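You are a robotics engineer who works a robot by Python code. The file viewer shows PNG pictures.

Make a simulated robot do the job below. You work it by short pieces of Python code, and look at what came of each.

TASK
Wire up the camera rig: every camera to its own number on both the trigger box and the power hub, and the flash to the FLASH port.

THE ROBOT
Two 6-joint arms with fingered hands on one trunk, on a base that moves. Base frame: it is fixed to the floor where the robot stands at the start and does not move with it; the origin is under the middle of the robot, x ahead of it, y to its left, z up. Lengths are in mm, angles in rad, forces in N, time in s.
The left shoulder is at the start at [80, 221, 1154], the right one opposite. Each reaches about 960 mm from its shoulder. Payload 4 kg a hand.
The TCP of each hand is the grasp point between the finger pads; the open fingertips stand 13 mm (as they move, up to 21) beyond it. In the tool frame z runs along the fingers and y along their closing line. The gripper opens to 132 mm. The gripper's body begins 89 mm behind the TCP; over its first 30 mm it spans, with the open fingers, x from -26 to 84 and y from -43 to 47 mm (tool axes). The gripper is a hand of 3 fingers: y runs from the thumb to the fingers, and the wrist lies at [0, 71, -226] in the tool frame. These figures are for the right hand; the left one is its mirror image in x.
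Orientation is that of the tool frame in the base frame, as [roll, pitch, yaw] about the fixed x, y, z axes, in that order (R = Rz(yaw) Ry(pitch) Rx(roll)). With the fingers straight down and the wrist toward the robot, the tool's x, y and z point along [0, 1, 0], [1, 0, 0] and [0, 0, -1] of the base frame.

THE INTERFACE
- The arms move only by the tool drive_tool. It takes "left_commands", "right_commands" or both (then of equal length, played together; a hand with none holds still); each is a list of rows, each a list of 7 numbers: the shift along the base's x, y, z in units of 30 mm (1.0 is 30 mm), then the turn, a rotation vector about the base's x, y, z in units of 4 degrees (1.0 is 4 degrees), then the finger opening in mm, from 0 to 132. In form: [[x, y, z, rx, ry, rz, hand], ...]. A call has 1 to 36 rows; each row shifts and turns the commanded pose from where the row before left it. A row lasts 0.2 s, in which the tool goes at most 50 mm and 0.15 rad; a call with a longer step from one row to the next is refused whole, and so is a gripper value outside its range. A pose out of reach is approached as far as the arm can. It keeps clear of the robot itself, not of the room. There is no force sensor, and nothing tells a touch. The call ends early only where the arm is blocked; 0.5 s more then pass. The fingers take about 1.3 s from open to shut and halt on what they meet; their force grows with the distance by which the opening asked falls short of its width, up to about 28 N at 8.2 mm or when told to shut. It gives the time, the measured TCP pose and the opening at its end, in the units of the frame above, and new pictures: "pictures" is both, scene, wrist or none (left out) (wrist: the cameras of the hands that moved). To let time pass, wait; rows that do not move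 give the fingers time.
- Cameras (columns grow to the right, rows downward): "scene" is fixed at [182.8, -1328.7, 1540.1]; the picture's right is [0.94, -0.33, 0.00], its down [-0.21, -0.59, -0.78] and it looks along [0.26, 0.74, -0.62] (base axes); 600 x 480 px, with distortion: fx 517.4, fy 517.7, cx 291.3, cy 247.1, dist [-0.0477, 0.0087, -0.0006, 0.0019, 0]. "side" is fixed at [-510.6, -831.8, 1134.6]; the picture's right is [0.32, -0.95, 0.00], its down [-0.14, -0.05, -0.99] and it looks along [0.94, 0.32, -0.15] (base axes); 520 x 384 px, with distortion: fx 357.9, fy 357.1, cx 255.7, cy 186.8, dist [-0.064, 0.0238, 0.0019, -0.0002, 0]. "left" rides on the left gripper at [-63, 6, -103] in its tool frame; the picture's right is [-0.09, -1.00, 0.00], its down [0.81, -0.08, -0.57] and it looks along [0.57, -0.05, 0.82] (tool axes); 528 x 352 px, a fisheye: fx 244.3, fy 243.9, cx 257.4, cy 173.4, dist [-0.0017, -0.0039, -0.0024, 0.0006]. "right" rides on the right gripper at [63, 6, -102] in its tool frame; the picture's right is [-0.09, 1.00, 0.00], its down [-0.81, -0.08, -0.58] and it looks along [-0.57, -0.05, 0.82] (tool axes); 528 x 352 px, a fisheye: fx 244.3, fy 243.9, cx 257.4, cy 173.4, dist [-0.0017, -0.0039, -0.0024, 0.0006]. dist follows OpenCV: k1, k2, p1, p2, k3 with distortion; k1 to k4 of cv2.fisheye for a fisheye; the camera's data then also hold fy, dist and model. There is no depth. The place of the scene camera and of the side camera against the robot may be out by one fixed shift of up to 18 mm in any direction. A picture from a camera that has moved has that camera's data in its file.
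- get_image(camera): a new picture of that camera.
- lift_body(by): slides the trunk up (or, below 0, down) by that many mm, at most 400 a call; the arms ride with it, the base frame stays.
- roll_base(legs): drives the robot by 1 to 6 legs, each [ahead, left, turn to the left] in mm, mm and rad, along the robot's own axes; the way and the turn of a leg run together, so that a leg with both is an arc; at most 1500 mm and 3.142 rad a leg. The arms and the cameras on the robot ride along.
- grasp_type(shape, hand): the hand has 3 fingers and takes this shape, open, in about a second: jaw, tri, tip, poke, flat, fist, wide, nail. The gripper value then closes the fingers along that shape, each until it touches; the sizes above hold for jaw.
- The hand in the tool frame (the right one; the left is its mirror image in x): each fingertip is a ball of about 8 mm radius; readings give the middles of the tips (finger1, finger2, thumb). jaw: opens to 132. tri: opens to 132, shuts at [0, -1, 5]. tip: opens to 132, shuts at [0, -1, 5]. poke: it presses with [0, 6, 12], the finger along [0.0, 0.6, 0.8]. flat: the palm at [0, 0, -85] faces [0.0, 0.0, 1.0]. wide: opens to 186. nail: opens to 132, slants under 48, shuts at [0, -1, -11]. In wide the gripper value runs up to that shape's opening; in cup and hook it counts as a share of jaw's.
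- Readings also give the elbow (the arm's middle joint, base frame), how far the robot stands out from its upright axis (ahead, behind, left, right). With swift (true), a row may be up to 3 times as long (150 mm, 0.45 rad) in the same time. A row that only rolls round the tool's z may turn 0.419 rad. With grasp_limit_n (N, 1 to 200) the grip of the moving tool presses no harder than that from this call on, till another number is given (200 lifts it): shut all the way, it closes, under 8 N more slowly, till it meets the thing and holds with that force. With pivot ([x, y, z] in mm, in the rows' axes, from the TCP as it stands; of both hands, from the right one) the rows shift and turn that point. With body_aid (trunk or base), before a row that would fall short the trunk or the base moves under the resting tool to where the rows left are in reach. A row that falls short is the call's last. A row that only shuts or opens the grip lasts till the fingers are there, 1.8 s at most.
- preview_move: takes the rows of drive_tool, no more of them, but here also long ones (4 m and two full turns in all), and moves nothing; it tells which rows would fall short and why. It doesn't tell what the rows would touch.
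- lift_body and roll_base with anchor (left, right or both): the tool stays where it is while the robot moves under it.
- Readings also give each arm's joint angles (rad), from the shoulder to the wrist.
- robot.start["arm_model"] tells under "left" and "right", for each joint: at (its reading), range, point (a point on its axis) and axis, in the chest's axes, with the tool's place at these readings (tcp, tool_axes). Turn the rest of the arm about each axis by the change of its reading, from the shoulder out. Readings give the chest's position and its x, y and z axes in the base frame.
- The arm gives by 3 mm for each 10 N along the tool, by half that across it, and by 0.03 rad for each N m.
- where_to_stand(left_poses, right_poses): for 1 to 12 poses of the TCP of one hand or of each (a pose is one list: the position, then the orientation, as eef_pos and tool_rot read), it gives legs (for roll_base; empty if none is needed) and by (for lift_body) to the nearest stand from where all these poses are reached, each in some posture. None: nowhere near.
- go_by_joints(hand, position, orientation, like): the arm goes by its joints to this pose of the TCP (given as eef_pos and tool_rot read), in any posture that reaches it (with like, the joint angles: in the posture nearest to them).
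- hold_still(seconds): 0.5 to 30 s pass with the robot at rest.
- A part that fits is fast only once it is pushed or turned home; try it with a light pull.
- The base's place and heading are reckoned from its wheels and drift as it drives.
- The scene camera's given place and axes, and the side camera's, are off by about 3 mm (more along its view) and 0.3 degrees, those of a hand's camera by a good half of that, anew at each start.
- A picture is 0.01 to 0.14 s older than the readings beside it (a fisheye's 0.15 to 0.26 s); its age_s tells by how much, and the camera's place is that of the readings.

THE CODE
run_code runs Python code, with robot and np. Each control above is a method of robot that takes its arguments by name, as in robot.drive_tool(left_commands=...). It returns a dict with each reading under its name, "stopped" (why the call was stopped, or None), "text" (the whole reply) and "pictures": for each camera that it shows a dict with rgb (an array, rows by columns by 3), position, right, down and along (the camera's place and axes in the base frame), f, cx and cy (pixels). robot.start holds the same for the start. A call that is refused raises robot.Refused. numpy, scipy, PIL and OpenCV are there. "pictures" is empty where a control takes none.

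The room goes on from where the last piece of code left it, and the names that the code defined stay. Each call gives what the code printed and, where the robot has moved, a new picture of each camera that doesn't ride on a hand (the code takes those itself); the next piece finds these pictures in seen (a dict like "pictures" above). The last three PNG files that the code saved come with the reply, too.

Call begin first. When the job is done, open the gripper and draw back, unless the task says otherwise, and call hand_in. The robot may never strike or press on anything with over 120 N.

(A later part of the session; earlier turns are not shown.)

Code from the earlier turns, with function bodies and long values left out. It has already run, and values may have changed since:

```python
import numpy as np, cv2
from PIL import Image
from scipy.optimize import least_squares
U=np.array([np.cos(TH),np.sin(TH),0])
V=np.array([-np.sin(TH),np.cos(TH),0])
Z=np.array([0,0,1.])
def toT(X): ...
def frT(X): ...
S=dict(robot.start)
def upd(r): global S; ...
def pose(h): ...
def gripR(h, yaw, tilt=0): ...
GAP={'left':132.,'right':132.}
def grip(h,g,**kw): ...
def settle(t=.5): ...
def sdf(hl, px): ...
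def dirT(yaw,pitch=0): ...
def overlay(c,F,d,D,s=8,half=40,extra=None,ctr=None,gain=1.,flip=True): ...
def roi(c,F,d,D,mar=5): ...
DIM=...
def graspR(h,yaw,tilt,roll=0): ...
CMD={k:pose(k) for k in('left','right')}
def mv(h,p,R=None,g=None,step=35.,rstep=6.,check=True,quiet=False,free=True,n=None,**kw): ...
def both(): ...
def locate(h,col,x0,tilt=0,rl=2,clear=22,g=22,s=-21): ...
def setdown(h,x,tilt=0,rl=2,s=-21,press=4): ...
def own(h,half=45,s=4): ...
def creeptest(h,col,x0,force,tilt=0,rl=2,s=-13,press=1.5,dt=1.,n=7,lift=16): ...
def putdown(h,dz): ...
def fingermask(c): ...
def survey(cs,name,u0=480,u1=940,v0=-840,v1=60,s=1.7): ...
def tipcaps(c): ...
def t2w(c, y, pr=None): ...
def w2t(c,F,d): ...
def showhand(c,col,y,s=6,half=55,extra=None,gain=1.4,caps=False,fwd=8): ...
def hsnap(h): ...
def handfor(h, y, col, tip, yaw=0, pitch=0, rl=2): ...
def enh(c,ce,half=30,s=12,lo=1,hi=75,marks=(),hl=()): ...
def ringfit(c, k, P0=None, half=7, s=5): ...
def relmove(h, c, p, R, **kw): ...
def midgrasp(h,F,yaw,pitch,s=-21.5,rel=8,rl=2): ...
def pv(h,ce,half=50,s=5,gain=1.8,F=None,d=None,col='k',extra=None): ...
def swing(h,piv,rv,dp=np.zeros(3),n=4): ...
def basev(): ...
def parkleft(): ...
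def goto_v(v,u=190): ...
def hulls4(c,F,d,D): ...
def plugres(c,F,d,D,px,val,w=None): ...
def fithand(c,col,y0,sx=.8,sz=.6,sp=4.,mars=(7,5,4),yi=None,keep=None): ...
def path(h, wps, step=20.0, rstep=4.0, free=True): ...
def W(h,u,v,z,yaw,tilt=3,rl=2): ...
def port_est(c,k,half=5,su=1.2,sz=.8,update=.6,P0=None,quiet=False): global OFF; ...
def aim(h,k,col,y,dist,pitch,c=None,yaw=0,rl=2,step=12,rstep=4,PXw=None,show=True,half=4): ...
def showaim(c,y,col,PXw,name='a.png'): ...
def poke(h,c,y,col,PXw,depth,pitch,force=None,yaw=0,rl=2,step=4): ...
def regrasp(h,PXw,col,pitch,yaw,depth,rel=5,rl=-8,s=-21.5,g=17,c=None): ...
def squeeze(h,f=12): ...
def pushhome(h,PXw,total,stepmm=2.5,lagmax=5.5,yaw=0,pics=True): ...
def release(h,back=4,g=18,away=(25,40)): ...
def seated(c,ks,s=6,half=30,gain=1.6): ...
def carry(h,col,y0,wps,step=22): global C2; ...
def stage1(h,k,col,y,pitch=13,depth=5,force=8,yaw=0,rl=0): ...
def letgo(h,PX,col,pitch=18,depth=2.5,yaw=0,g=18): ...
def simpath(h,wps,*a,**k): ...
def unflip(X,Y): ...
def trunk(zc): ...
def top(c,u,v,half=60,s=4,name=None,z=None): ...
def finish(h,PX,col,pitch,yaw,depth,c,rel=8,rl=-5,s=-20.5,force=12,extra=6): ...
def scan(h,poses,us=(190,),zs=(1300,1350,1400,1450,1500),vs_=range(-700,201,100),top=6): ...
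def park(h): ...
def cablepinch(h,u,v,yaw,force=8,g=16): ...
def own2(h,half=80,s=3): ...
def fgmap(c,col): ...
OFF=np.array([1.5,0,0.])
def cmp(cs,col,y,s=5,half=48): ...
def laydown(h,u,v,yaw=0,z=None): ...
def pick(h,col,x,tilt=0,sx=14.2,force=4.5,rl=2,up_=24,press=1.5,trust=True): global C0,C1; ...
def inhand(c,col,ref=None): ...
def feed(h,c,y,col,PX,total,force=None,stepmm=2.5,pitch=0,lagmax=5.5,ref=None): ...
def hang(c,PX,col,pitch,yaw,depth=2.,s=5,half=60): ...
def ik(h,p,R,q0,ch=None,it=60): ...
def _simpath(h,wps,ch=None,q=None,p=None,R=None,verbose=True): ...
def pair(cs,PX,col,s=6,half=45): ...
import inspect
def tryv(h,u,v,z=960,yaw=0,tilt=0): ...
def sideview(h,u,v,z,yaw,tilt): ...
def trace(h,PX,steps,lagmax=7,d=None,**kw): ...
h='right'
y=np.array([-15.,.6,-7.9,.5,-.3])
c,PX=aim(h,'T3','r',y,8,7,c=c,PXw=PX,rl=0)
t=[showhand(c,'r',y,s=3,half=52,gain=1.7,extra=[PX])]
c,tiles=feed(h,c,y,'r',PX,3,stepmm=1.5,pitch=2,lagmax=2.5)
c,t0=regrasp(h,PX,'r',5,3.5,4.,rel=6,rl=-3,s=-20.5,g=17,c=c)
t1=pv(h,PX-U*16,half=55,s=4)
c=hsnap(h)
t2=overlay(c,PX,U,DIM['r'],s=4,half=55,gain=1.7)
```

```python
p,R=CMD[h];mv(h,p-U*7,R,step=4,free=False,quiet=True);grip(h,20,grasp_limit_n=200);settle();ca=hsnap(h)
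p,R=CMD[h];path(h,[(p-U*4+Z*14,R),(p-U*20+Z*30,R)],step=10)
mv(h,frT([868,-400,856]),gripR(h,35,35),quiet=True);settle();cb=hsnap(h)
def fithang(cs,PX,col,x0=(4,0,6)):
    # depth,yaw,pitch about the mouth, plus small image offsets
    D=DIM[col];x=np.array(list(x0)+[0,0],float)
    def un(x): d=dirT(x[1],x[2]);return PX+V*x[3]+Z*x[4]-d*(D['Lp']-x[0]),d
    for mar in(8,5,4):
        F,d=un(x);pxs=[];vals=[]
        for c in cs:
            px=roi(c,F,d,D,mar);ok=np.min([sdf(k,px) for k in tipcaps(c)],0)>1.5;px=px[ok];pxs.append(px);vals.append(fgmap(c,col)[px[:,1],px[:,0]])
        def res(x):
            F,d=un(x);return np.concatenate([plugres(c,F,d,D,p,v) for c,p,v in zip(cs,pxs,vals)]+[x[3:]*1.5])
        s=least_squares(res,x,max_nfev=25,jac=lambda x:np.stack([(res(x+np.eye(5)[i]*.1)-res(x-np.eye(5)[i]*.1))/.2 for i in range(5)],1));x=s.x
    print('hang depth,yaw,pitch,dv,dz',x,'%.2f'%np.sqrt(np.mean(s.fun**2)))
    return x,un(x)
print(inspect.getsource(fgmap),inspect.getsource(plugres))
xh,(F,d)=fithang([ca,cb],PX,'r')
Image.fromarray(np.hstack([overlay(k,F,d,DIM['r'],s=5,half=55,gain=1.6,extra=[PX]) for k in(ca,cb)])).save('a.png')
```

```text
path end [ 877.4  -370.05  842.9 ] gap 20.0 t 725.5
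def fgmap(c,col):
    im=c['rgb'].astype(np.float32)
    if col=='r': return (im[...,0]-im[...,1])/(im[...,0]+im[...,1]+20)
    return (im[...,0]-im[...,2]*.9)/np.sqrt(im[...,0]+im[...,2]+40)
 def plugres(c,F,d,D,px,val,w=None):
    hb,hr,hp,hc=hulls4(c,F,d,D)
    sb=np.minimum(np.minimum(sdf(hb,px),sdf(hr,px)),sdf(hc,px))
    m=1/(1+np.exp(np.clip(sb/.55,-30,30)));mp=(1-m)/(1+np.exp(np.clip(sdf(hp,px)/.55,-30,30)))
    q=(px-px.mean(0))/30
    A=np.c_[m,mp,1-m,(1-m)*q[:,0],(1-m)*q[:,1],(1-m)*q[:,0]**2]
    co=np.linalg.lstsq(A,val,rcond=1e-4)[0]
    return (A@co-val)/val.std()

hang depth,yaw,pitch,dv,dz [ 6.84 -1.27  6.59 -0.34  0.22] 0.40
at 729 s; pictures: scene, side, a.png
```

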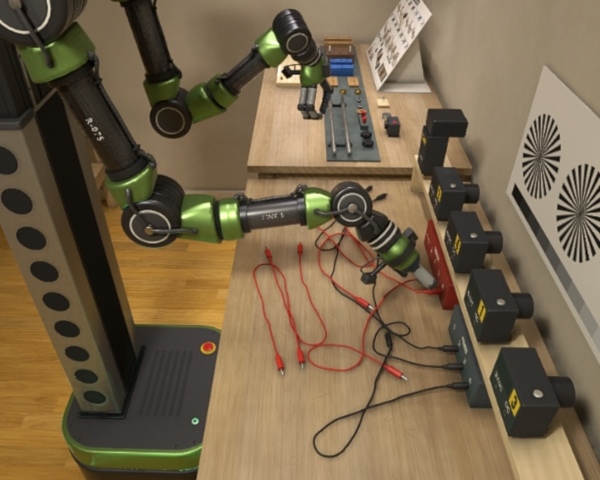

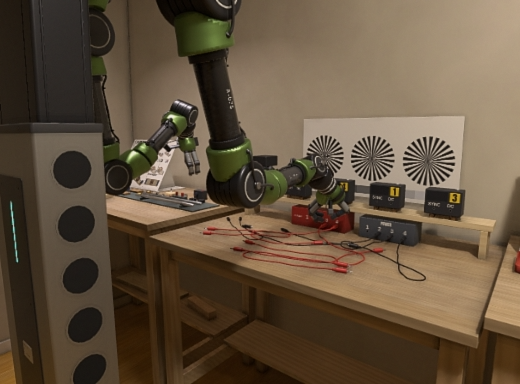

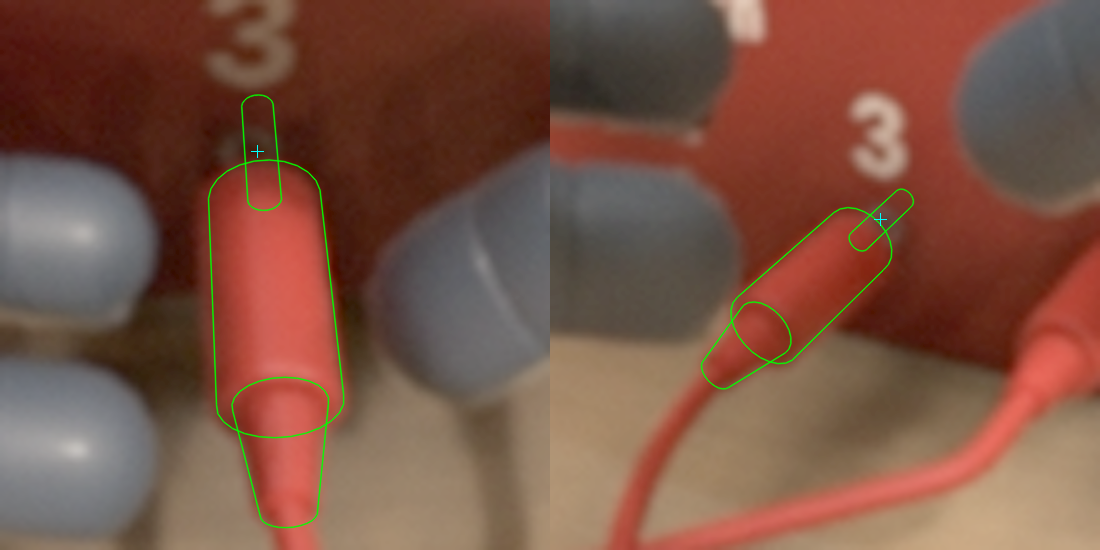

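```python
def regrasp2(h,PX,col,xh,tilt=13,rl=-3,s=-20.5,low=1.3,g=17,above=True):
    dep,yaw,pit=xh[:3];d=dirT(yaw,pit);F=PX-d*(DIM[col]['Lp']-dep)
    R=graspR(h,yaw,tilt,rl);m=np.array([0,-.5,4.5]) if S[h+'_shape']=='jaw' else np.array([0,-.7,-11.7])
    p=F+d*s-Z*low-R@m
    if above:
        GAP[h]=float(g);path(h,[(p+Z*30-U*12,R),(p+Z*12,R),(p,R)],step=10)
    else: mv(h,p,R,step=4,rstep=3,g=g,quiet=True)
    settle(.5)
    for i in range(2):
        c=hsnap(h);e=toT(c['tcp']-p)
        if np.abs(e).max()<.6: break
        relmove(h,c,p,R,quiet=True)
    print('  regrasp err',toT(pose(h)[0]-p),'cmd-pose',toT(CMD[h][0]-pose(h)[0]))
    c=hsnap(h);return c,overlay(c,F,d,DIM[col],s=4,half=55,gain=1.7,extra=[PX],ctr=PX-U*16)
xh[0]=6.
c,t0=regrasp2(h,PX,'r',xh)
squeeze(h,14);settle();t1=pv(h,PX-U*16,half=55,s=4)
swing(h,PX,V*6.6-Z*xh[1],Z*1.,n=2);settle();t2=pv(h,PX-U*16,half=55,s=4,F=PX-U*8,d=U,col='r')
Image.fromarray(np.hstack([t0,t1,t2])).save('a.png')
```

```text
path end [ 895.66 -368.32  809.9 ] gap 16.9 t 732.3
  regrasp err [ 0.4  -1.26  0.71] cmd-pose [-0.31  0.96 -0.66]
  gap 6.0 [[12.3, 7.6, -12.2], [-11.8, 12.8, -10.8], [0.7, -10.2, -13.9]]
swing err [ 0.69  0.21 -0.98] 6.0
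  gap 6.0 [[12.4, 8.4, -10.9], [-11.8, 12.8, -10.8], [0.7, -10.2, -13.9]]
at 738 s; pictures: scene, side, a.png
```

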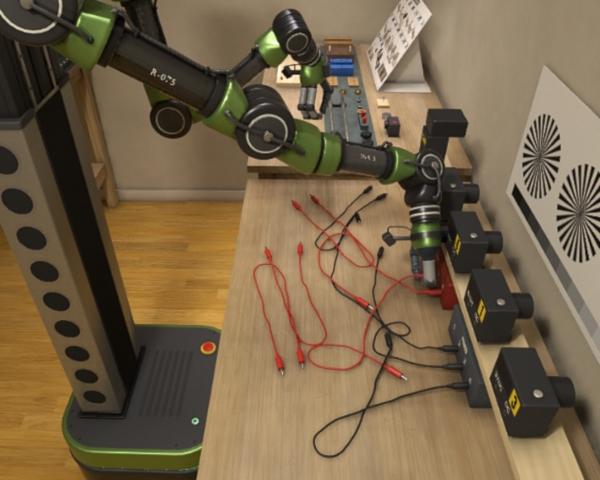

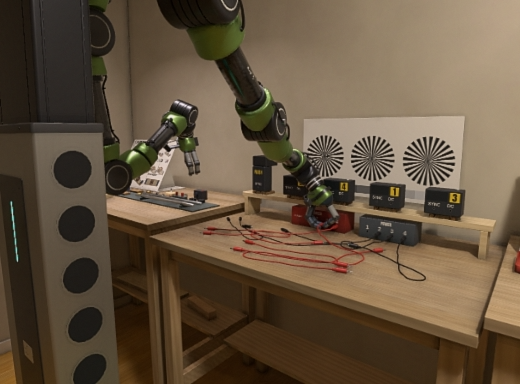

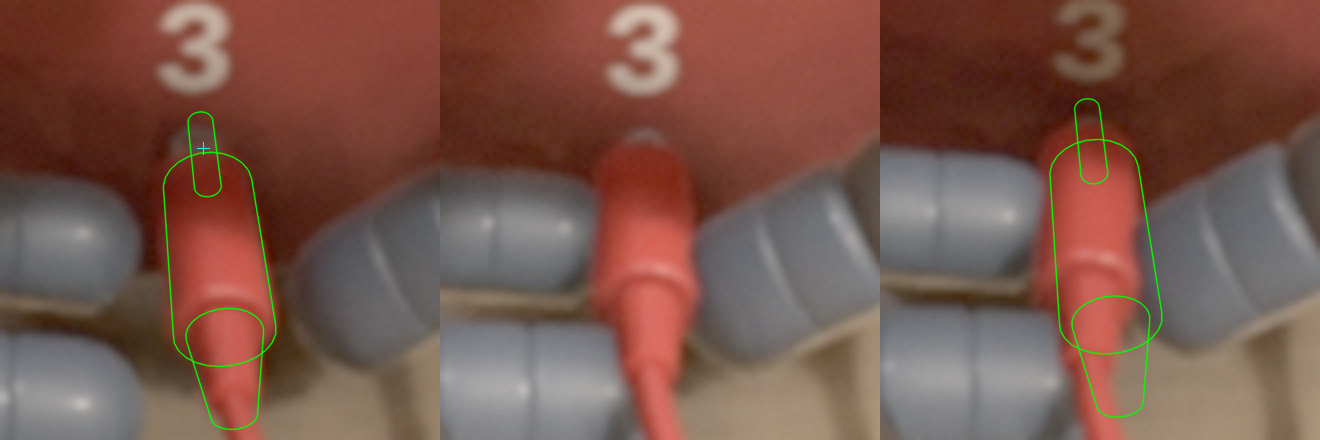

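```python
c=hsnap(h);xh2,(F,d)=fithang([c],PX,'r',(6,-4,-8))
print(w2t(c,F,d))
Image.fromarray(np.hstack([overlay(c,F,d,DIM['r'],s=6,half=50,gain=1.6,extra=[PX],ctr=PX-U*16),overlay(c,None,d,DIM['r'],s=6,half=50,gain=1.6,ctr=PX-U*16)])).save('a.png')
```

```text
hang depth,yaw,pitch,dv,dz [  3.23  -4.76 -11.02  -0.24   1.81] 0.40
[-17.99  -0.36 -14.39  -4.71  17.77]
at 738 s; pictures: a.png
```

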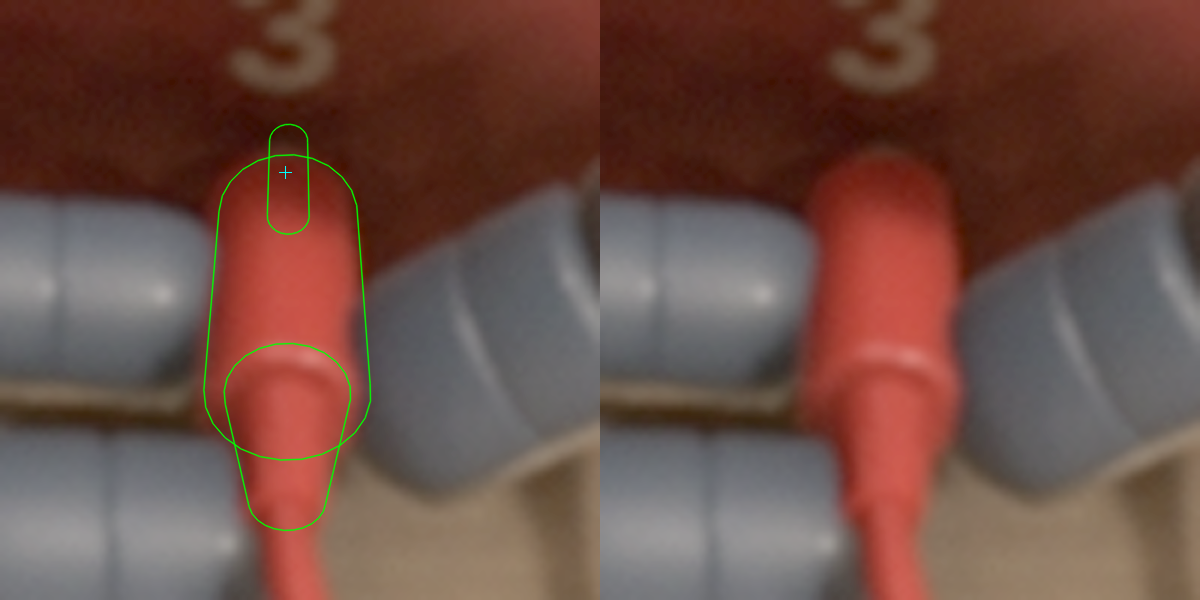

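```python
swing(h,PX,-V*7+Z*4.5,n=2);settle();c=hsnap(h);xh2,(F,d)=fithang([c],PX,'r',(5,0,-2))
Image.fromarray(np.hstack([overlay(c,F,d,DIM['r'],s=5,half=50,gain=1.6,extra=[PX],ctr=PX-U*16),overlay(c,PX-U*9,U,DIM['r'],s=5,half=50,gain=1.6,ctr=PX-U*16)])).save('a.png');print(S['right_fingertips'])
```

```text
swing err [ 1.14  0.12 -0.66] 5.8
hang depth,yaw,pitch,dv,dz [ 3.04 -0.56 -5.31 -0.25  0.82] 0.41
[[11.5, 7.4, -11.6], [-11.8, 12.8, -10.8], [0.7, -10.2, -13.9]]
at 740 s; pictures: scene, side, a.png
```

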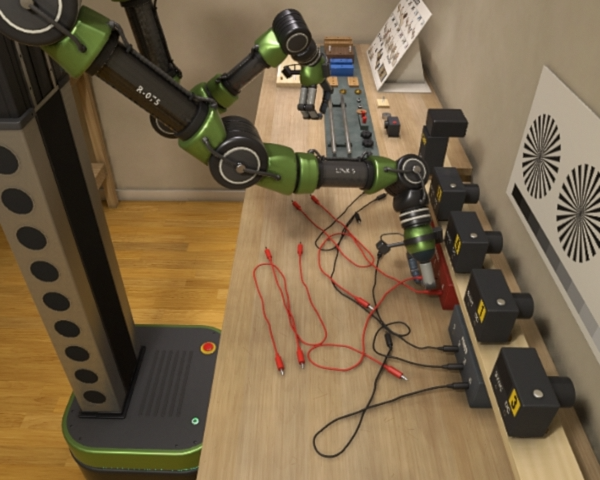

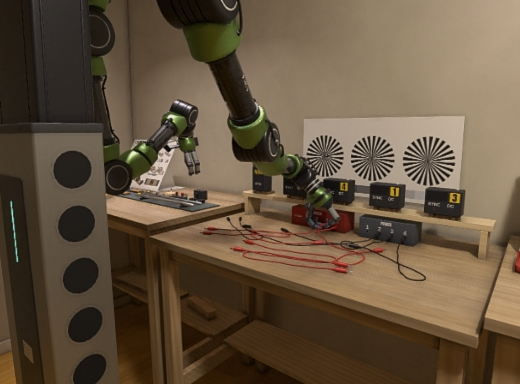

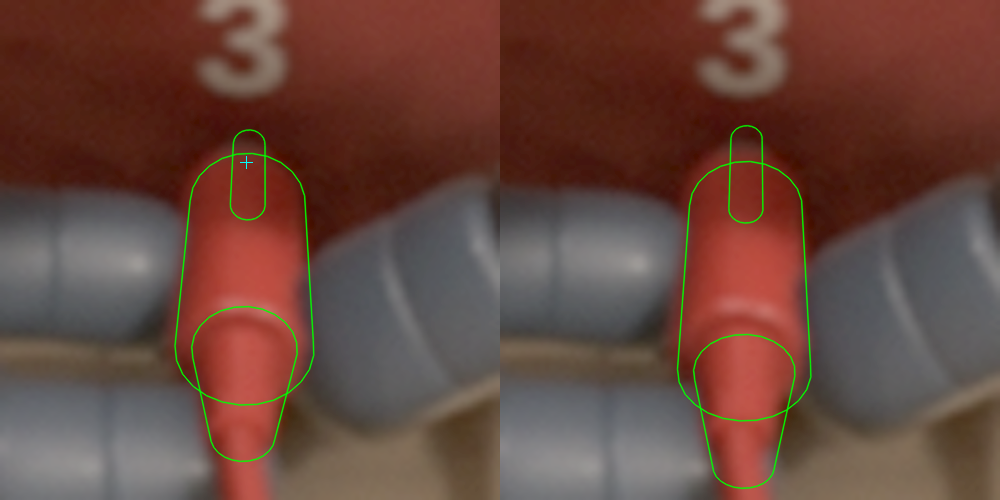

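```python
swing(h,PX,-V*3.5,n=1)
trace(h,PX,[2.5]*3,lagmax=6.5)
settle();c=hsnap(h);xh2,(F,d)=fithang([c],PX,'r',(9,0,0))
Image.fromarray(np.hstack([overlay(c,F,d,DIM['r'],s=5,half=50,gain=1.6,extra=[PX],ctr=PX-U*16),overlay(c,PX,U,DIM['r'],s=5,half=50,gain=1.6,ctr=PX-U*16)])).save('a.png');print(S['right_fingertips'])
```

```text
swing err [-0.51 -0.35 -0.13] 5.0
  cmd -22.0 tcp -24.9 lag [2.9 0.5 0.1] gap 5.0
  cmd -19.5 tcp -21.1 lag [ 1.6 -0.8  2.1] gap 5.2
  cmd -17.0 tcp -21.3 lag [ 4.2 -1.   0.8] gap 5.3
hang depth,yaw,pitch,dv,dz [13.34 -4.46 15.32 -0.54  0.06] 0.42
[[11.5, 7.4, -11.6], [-11.8, 12.8, -10.8], [0.8, -10.1, -13.9]]
at 744 s; pictures: scene, side, a.png
```

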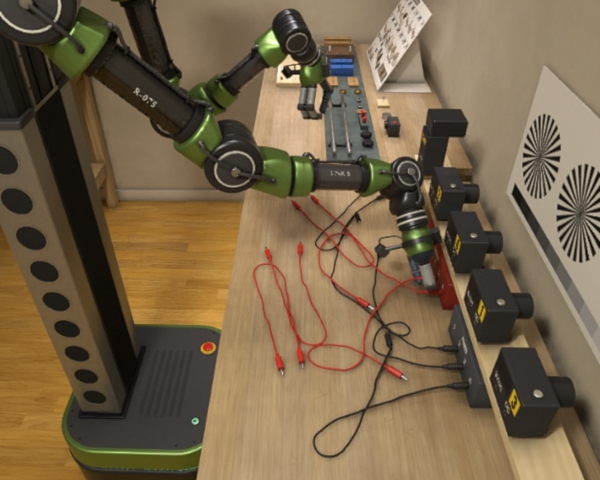

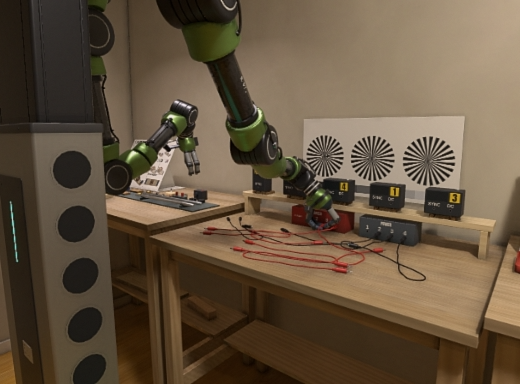

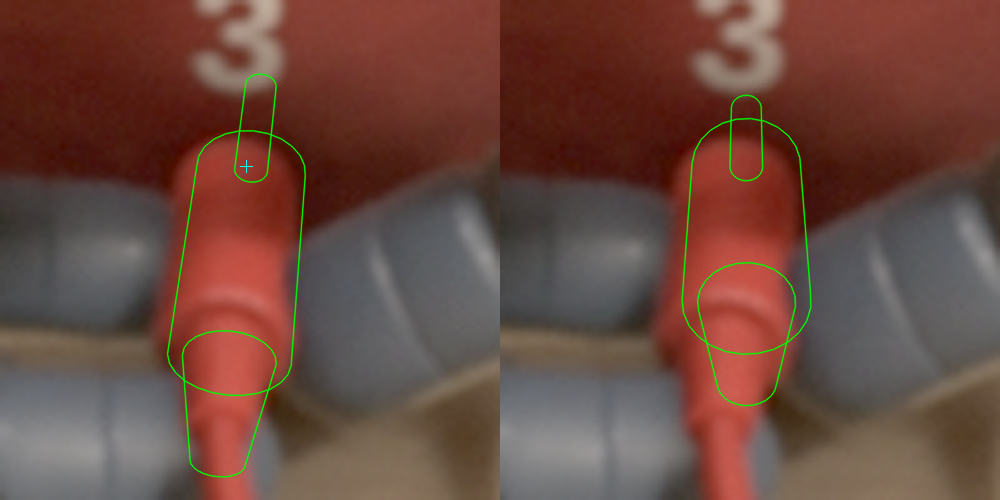

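```python
p,R=CMD[h];mv(h,p-V*1.,R,free=False,quiet=True,check=False)
trace(h,PX,[1.5]*6,lagmax=7.)
settle();c=hsnap(h)
Image.fromarray(np.hstack([overlay(c,None,d,DIM['r'],s=5,half=50,gain=1.6,extra=[PX],ctr=PX-U*16),overlay(c,PX,U,DIM['r'],s=5,half=50,gain=1.6,ctr=PX-U*16)])).save('a.png');print(S['right_fingertips'])
```

```text
cmd -15.5 tcp -18.8 lag [ 3.3 -0.2  1. ] gap 5.4
  cmd -14.0 tcp -17.2 lag [ 3.2 -0.4  1.4] gap 4.9
  cmd -12.5 tcp -17.1 lag [ 4.5 -0.8  2.6] gap 4.6
  cmd -11.0 tcp -16.4 lag [ 5.4 -0.5  3. ] gap 4.5
  cmd -9.5 tcp -17.2 lag [ 7.7 -0.1  3.6] gap 4.2
[[11.7, 4.2, -12.3], [-11.8, 11.9, -11.2], [-0.5, -6.4, -15.8]]
at 748 s; pictures: scene, side, a.png
```

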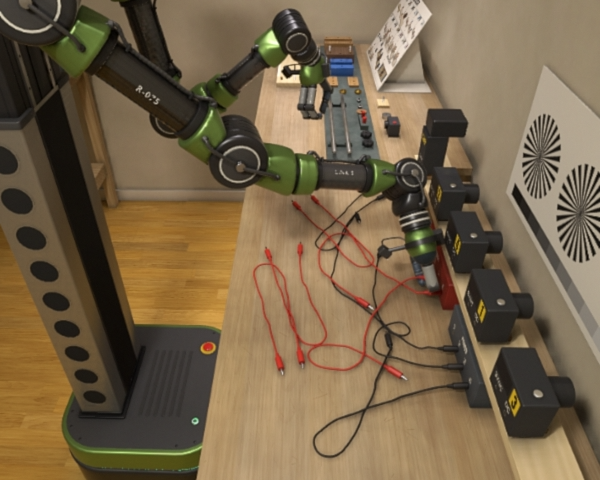

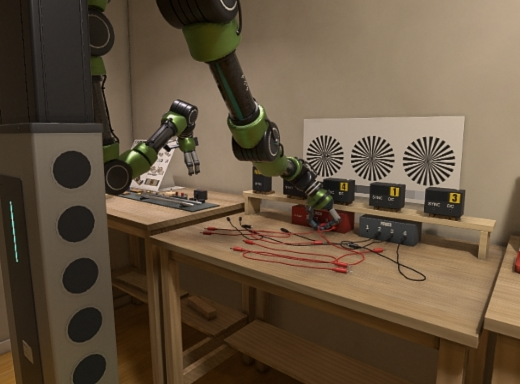

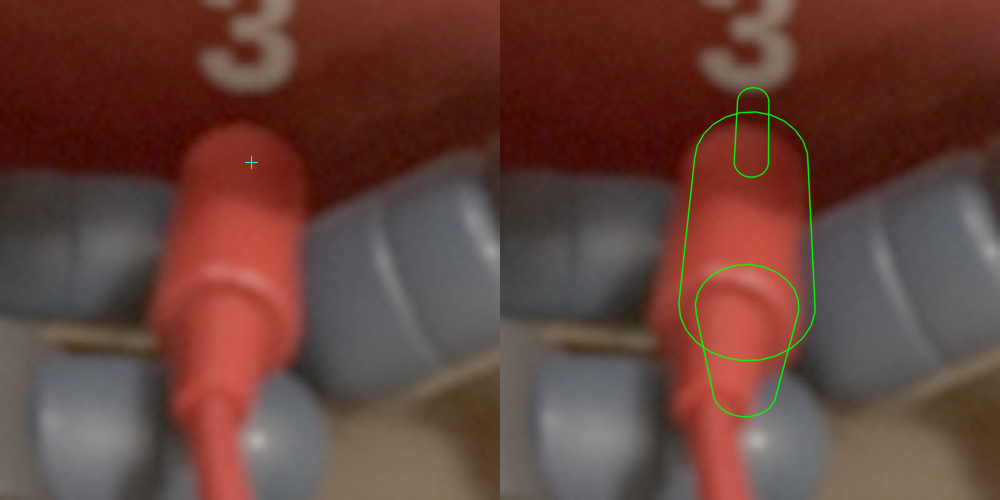

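```python
p,R=CMD[h];mv(h,p-U*7-Z*2,R,step=4,free=False,quiet=True);grip(h,20,grasp_limit_n=200);settle();ca=hsnap(h)
p,R=CMD[h];path(h,[(p-U*4+Z*14,R),(p-U*20+Z*30,R)],step=10)
mv(h,frT([868,-410,856]),gripR(h,45,30),quiet=True);settle();cb=hsnap(h)
xh,(F,d)=fithang([ca,cb],PX,'r',(12,0,0))
Image.fromarray(np.hstack([overlay(k,PX,U,DIM['r'],s=5,half=50,gain=1.6,extra=[PX]) for k in(ca,cb)]+seated(cb,['T4'],s=5,half=50))).save('a.png')
```

```text
path end [ 884.86 -373.13  835.4 ] gap 20.2 t 752.7
hang depth,yaw,pitch,dv,dz [ 7.72 -2.17 -1.28 -0.94  0.51] 0.44
at 756 s; pictures: scene, side, a.png
```

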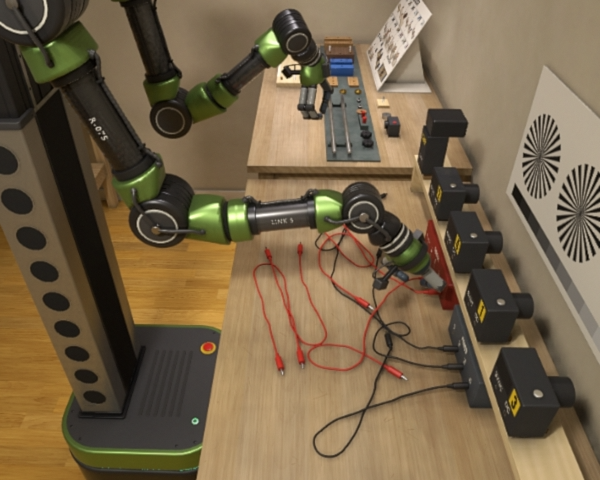

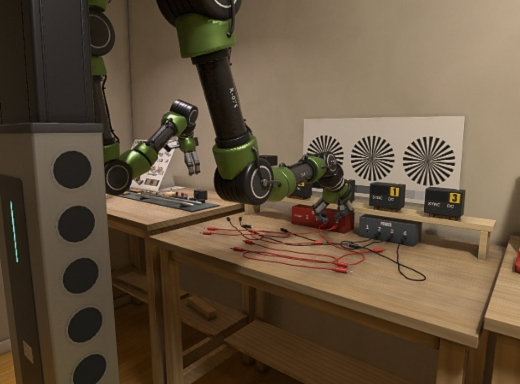

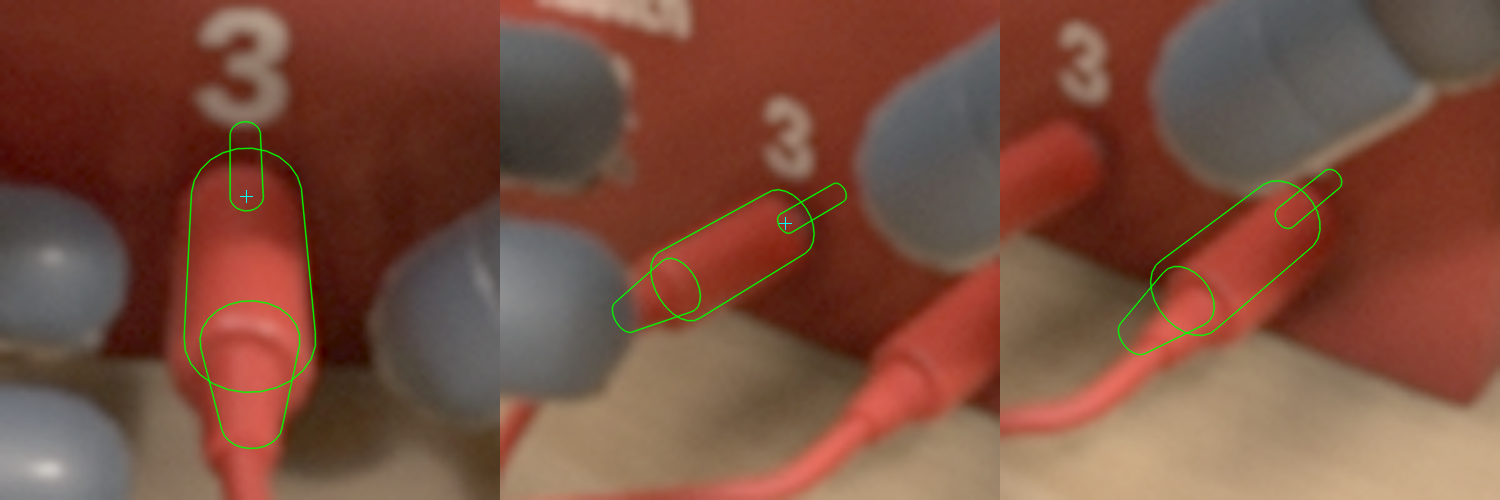

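```python
def shape(h,s,g=20):
    upd(robot.grasp_type(shape=s,hand=h));GAP[h]=132.;grip(h,g,grasp_limit_n=200)
    if S[h+'_finger_gap']>g+3: grip(h,g)
mv(h,frT([845,-372,885]),gripR(h,0,8),quiet=True)
shape(h,'jaw')
c,t0=regrasp2(h,PX,'r',[9.5,-1,0],tilt=7,rl=0,s=-21,low=.3,g=20)
squeeze(h,16);settle();t1=pv(h,PX-U*16,half=55,s=4)
trace(h,PX,[2,2,2]+[1.5]*6,lagmax=7.2);settle();t2=pv(h,PX-U*16,half=55,s=4,F=PX,d=U,col='r')
Image.fromarray(np.hstack([t0,t1,t2])).save('a.png')
```

```text
path end [ 896.61 -369.14  829.6 ] gap 21.0 t 764.7
  regrasp err [ 0.05 -0.21 -0.36] cmd-pose [ 0.27  0.04 -1.02]
  gap 6.0 [[11.6, 8.2, 5.0], [-12.6, 11.5, 5.8], [0.1, -12.2, 3.8]]
  cmd -23.7 tcp -25.5 lag [ 1.8  0.2 -0.6] gap 6.1
  cmd -21.7 tcp -25.0 lag [ 3.2  0.2 -0.4] gap 6.3
  cmd -19.7 tcp -24.5 lag [4.7 0.1 1. ] gap 6.3
  cmd -18.2 tcp -21.5 lag [3.2 1.5 1.2] gap 6.3
  cmd -16.7 tcp -21.5 lag [4.8 1.8 1.1] gap 6.4
  cmd -15.2 tcp -21.3 lag [6.1 1.7 1.4] gap 6.4
  cmd -13.7 tcp -19.1 lag [5.3 0.5 1.7] gap 6.2
  cmd -12.2 tcp -18.5 lag [6.3 0.6 1.6] gap 6.2
  cmd -10.7 tcp -18.2 lag [7.5 0.5 1.7] gap 6.2
  gap 6.2 [[11.6, 8.2, 5.0], [-11.4, 11.6, 6.1], [-0.2, -11.3, 2.4]]
at 777 s; pictures: scene, side, a.png
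```

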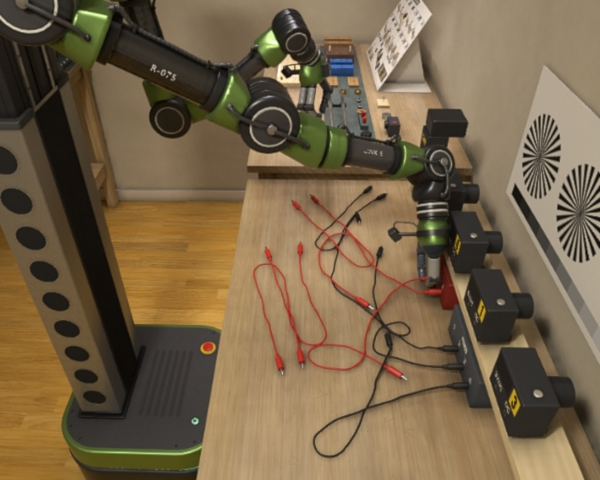

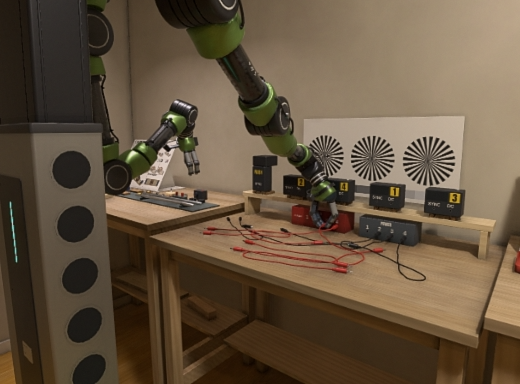

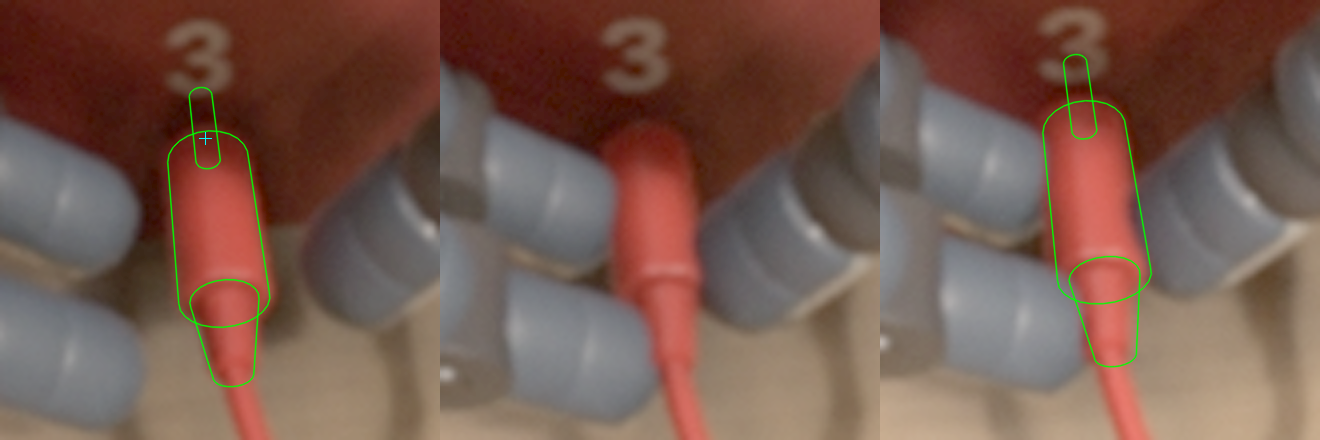

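```python
release(h,back=7,g=20)
mv(h,frT([866,-415,868]),gripR(h,45,22),quiet=True);settle();cb=hsnap(h)
Image.fromarray(np.hstack(seated(cb,['T3','T4'],s=5,half=45)+[overlay(cb,None,U,DIM['r'],s=3,half=75,gain=1.5,ctr=PX-V*15-U*10)])).save('a.png')
```

```text
path end [ 879.44 -372.07  869.  ] gap 21.7 t 781.7
at 785 s; pictures: scene, side, a.png
```

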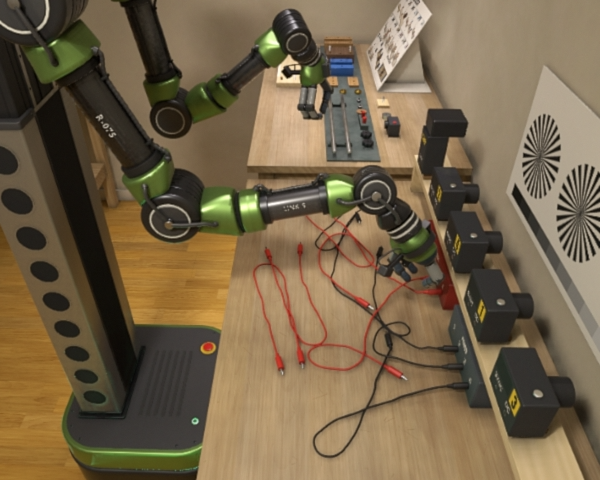

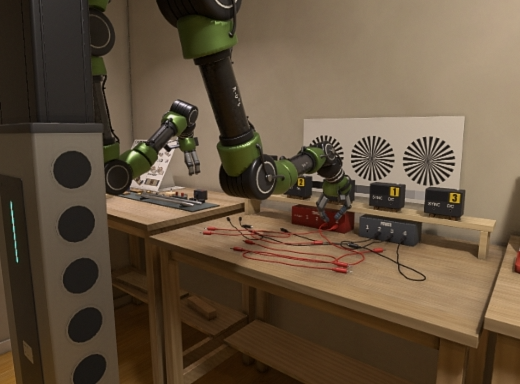

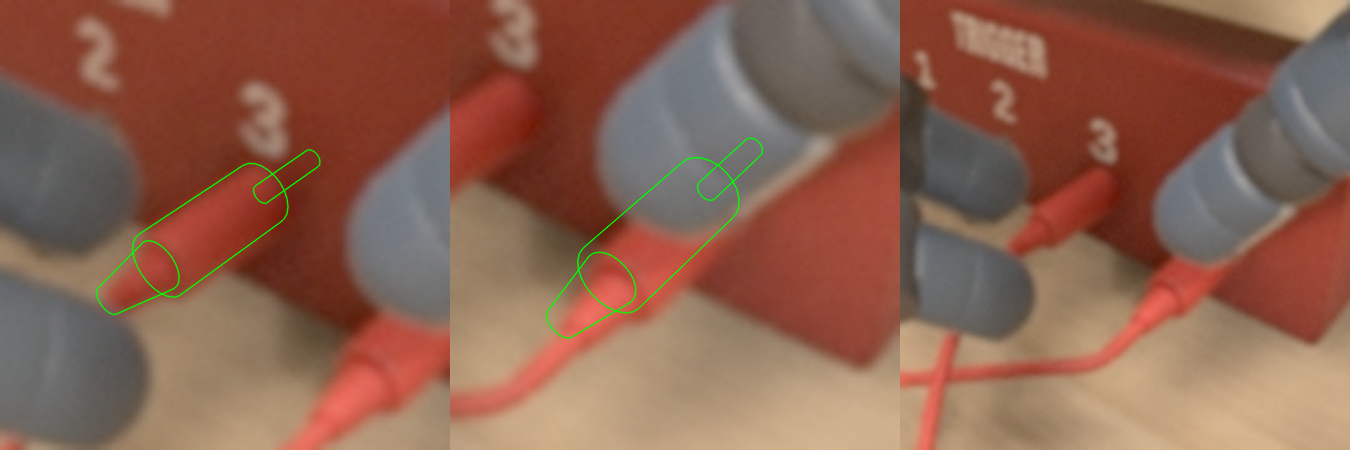

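```python
mv('right',frT([760,-480,950]),gripR('right',20,8),quiet=True)
shape('right','nail',132)
cs=[];cs.append(hsnap('right'))
grip('left',132)
tryv('left',770,-90,z=930,tilt=5);tryv('left',680,-50,z=930,yaw=-40);tryv('left',640,-160,z=930,yaw=-70)
park('left')
tryv('right',780,-300,z=930,yaw=30);tryv('right',680,-400,z=930,yaw=60)
survey(cs,'b.png',v0=-700,s=2);
```

```text
at 804 s; pictures: scene, side, b.png
```

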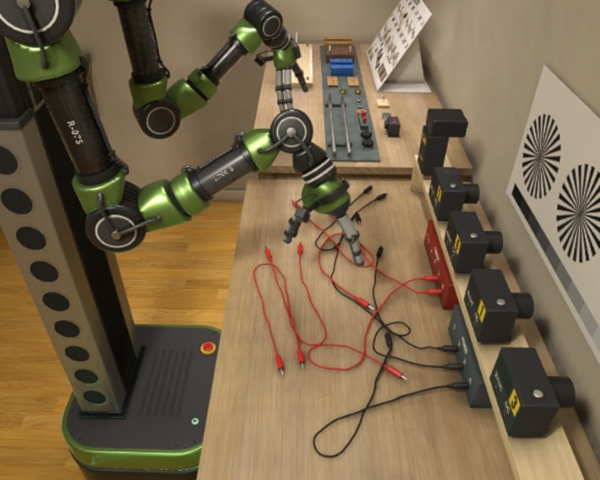

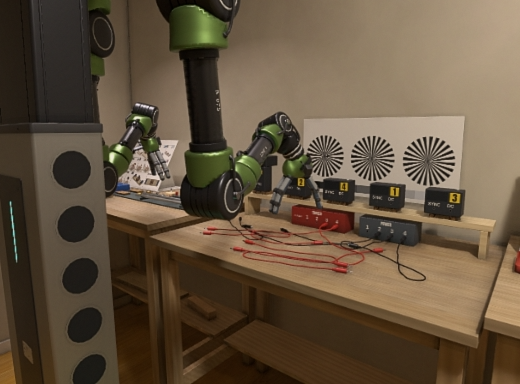

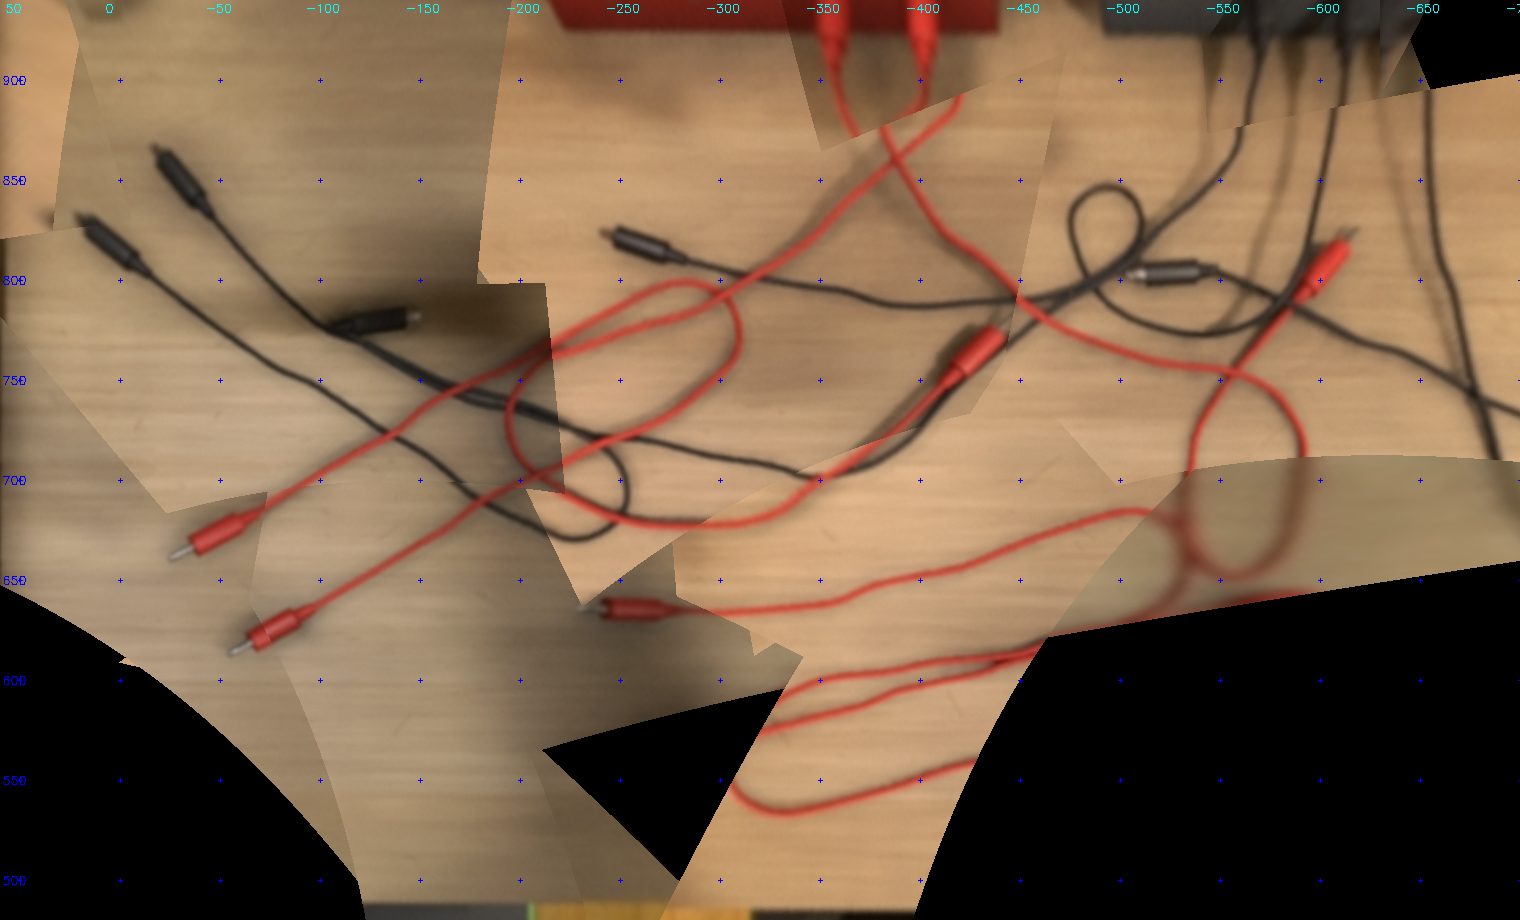

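```python
h='right'
mv(h,frT([800,-560,880]),gripR(h,0,0),quiet=True);settle();c=hsnap(h)
a=top(c,805,-555,half=90,s=4)
mv(h,frT([790,-600,870]),gripR(h,50,10),quiet=True);settle();c2=hsnap(h)
b=top(c2,805,-555,half=90,s=4)
Image.fromarray(np.hstack([a,b])).save('a.png')
```

```text
at 811 s; pictures: scene, side, a.png
```

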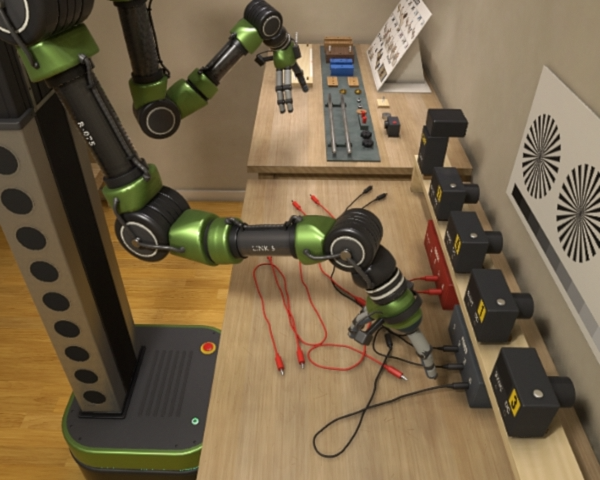

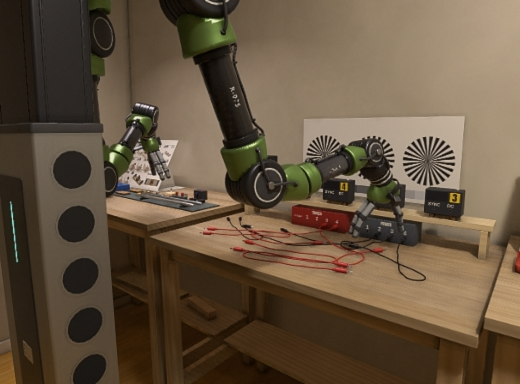

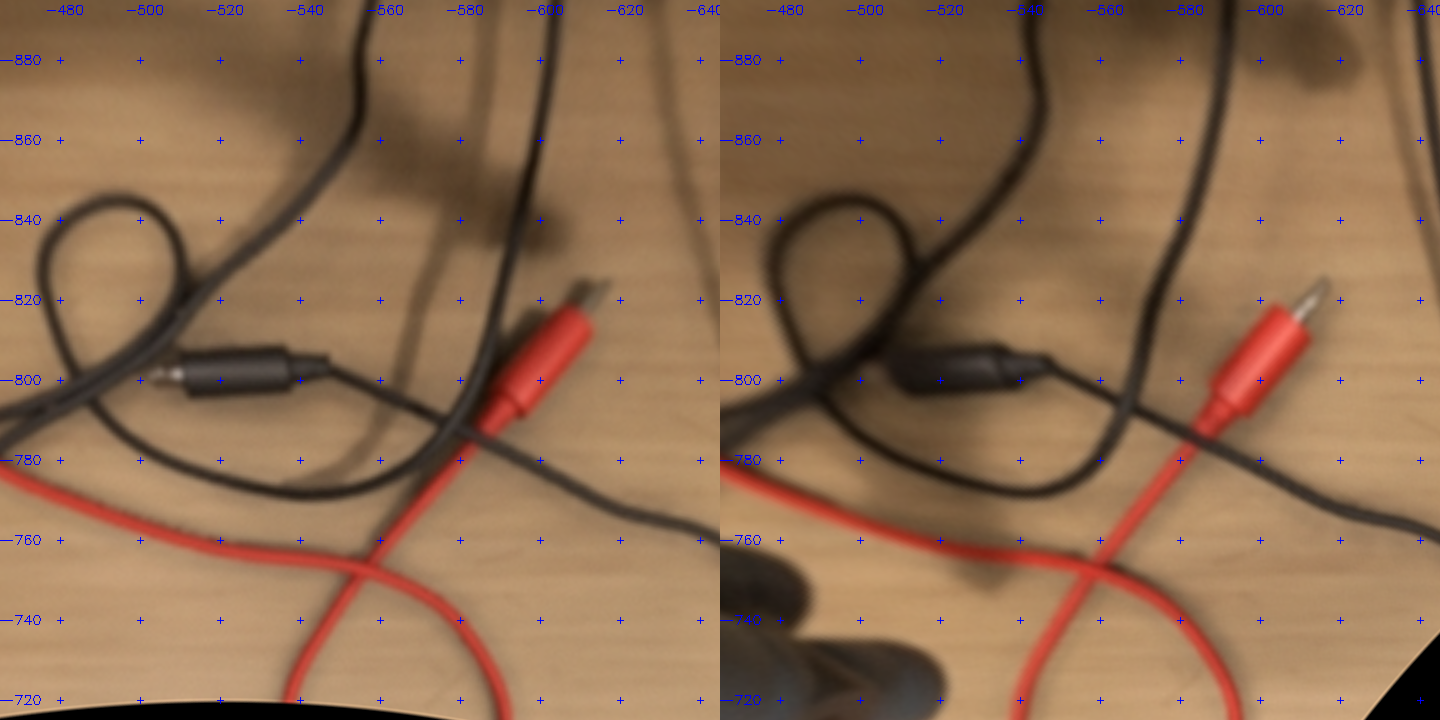

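```python
mv(h,frT([760,-520,920]),gripR(h,0,5),quiet=True)
goto_v(-440)
mv(h,frT([830,-592,875]),gripR(h,-5,5),g=34,grasp_limit_n=200);settle();c=hsnap(h)
for k in('D1','S1'): port_est(c,k,half=9,update=.6)
print(OFF)
pts=[frT([845+OFF[0]-2,-592+OFF[1],826]),frT([819+OFF[0]-2,-587.6+OFF[1],827])]
Image.fromarray(overlay(c,None,U,DIM['k'],s=4,half=100,gain=1.3,ctr=pts[0],extra=pts)).save('a.png')
```

```text
base None [ 192.47 -431.04] -0.08377640422271744
right at [ 829.33 -593.45  874.9 ] err [-0.67 -1.45 -0.1 ] [-0.1  -0.09 -0.05] gap 34.0 t 818.3
port D1 [ 921.41 -589.81  928.85] score 0.95 shift [0.21 2.59 0.35]
port S1 [ 922.65 -550.35  930.6 ] score 0.32 shift [ 1.19 -3.78  2.1 ]
[3.5  0.19 0.  ]
at 819 s; pictures: scene, side, a.png
```

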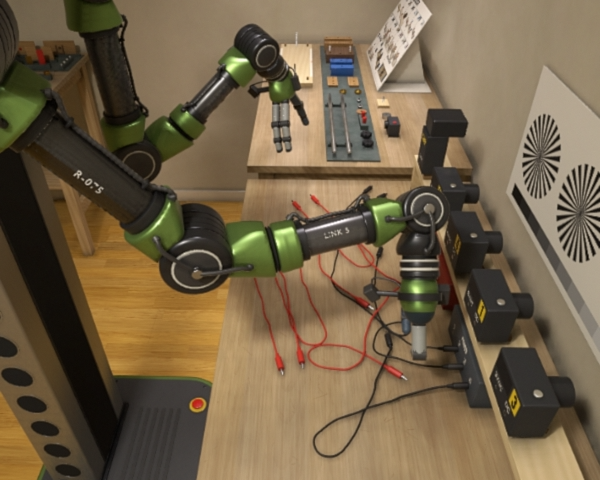

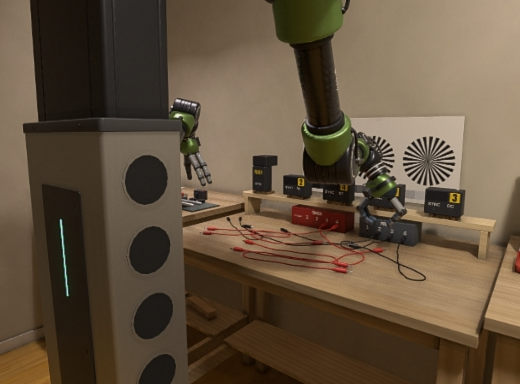

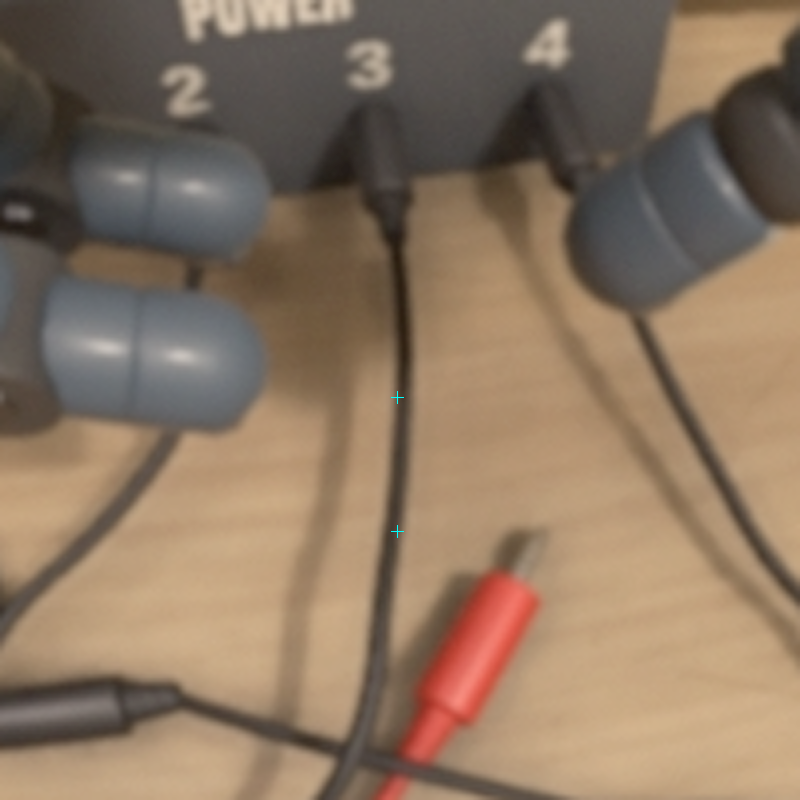

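```python
R=gripR(h,-5,0);p=frT([848,-591.5,803])
GAP[h]=18.;path(h,[(p+Z*45,R),(p+Z*30,R)],step=10);path(h,[(p,R)],step=8)
grip(h,0,grasp_limit_n=10);grip(h,0);print(S['right_fingertips'])
mv(h,p+Z*15-U*10,R,step=8,quiet=True);settle()
Image.fromarray(own2(h,half=100,s=3)).save('a.png')
```

```text
path end [ 847.54 -592.16  832.8 ] gap 16.7 t 820.5
path end [ 848.28 -593.27  802.6 ] gap 16.7 t 822.0
[[12.0, 2.3, -10.0], [-12.3, 3.5, -10.6], [-0.2, -3.1, -12.0]]
at 825 s; pictures: scene, side, a.png
```

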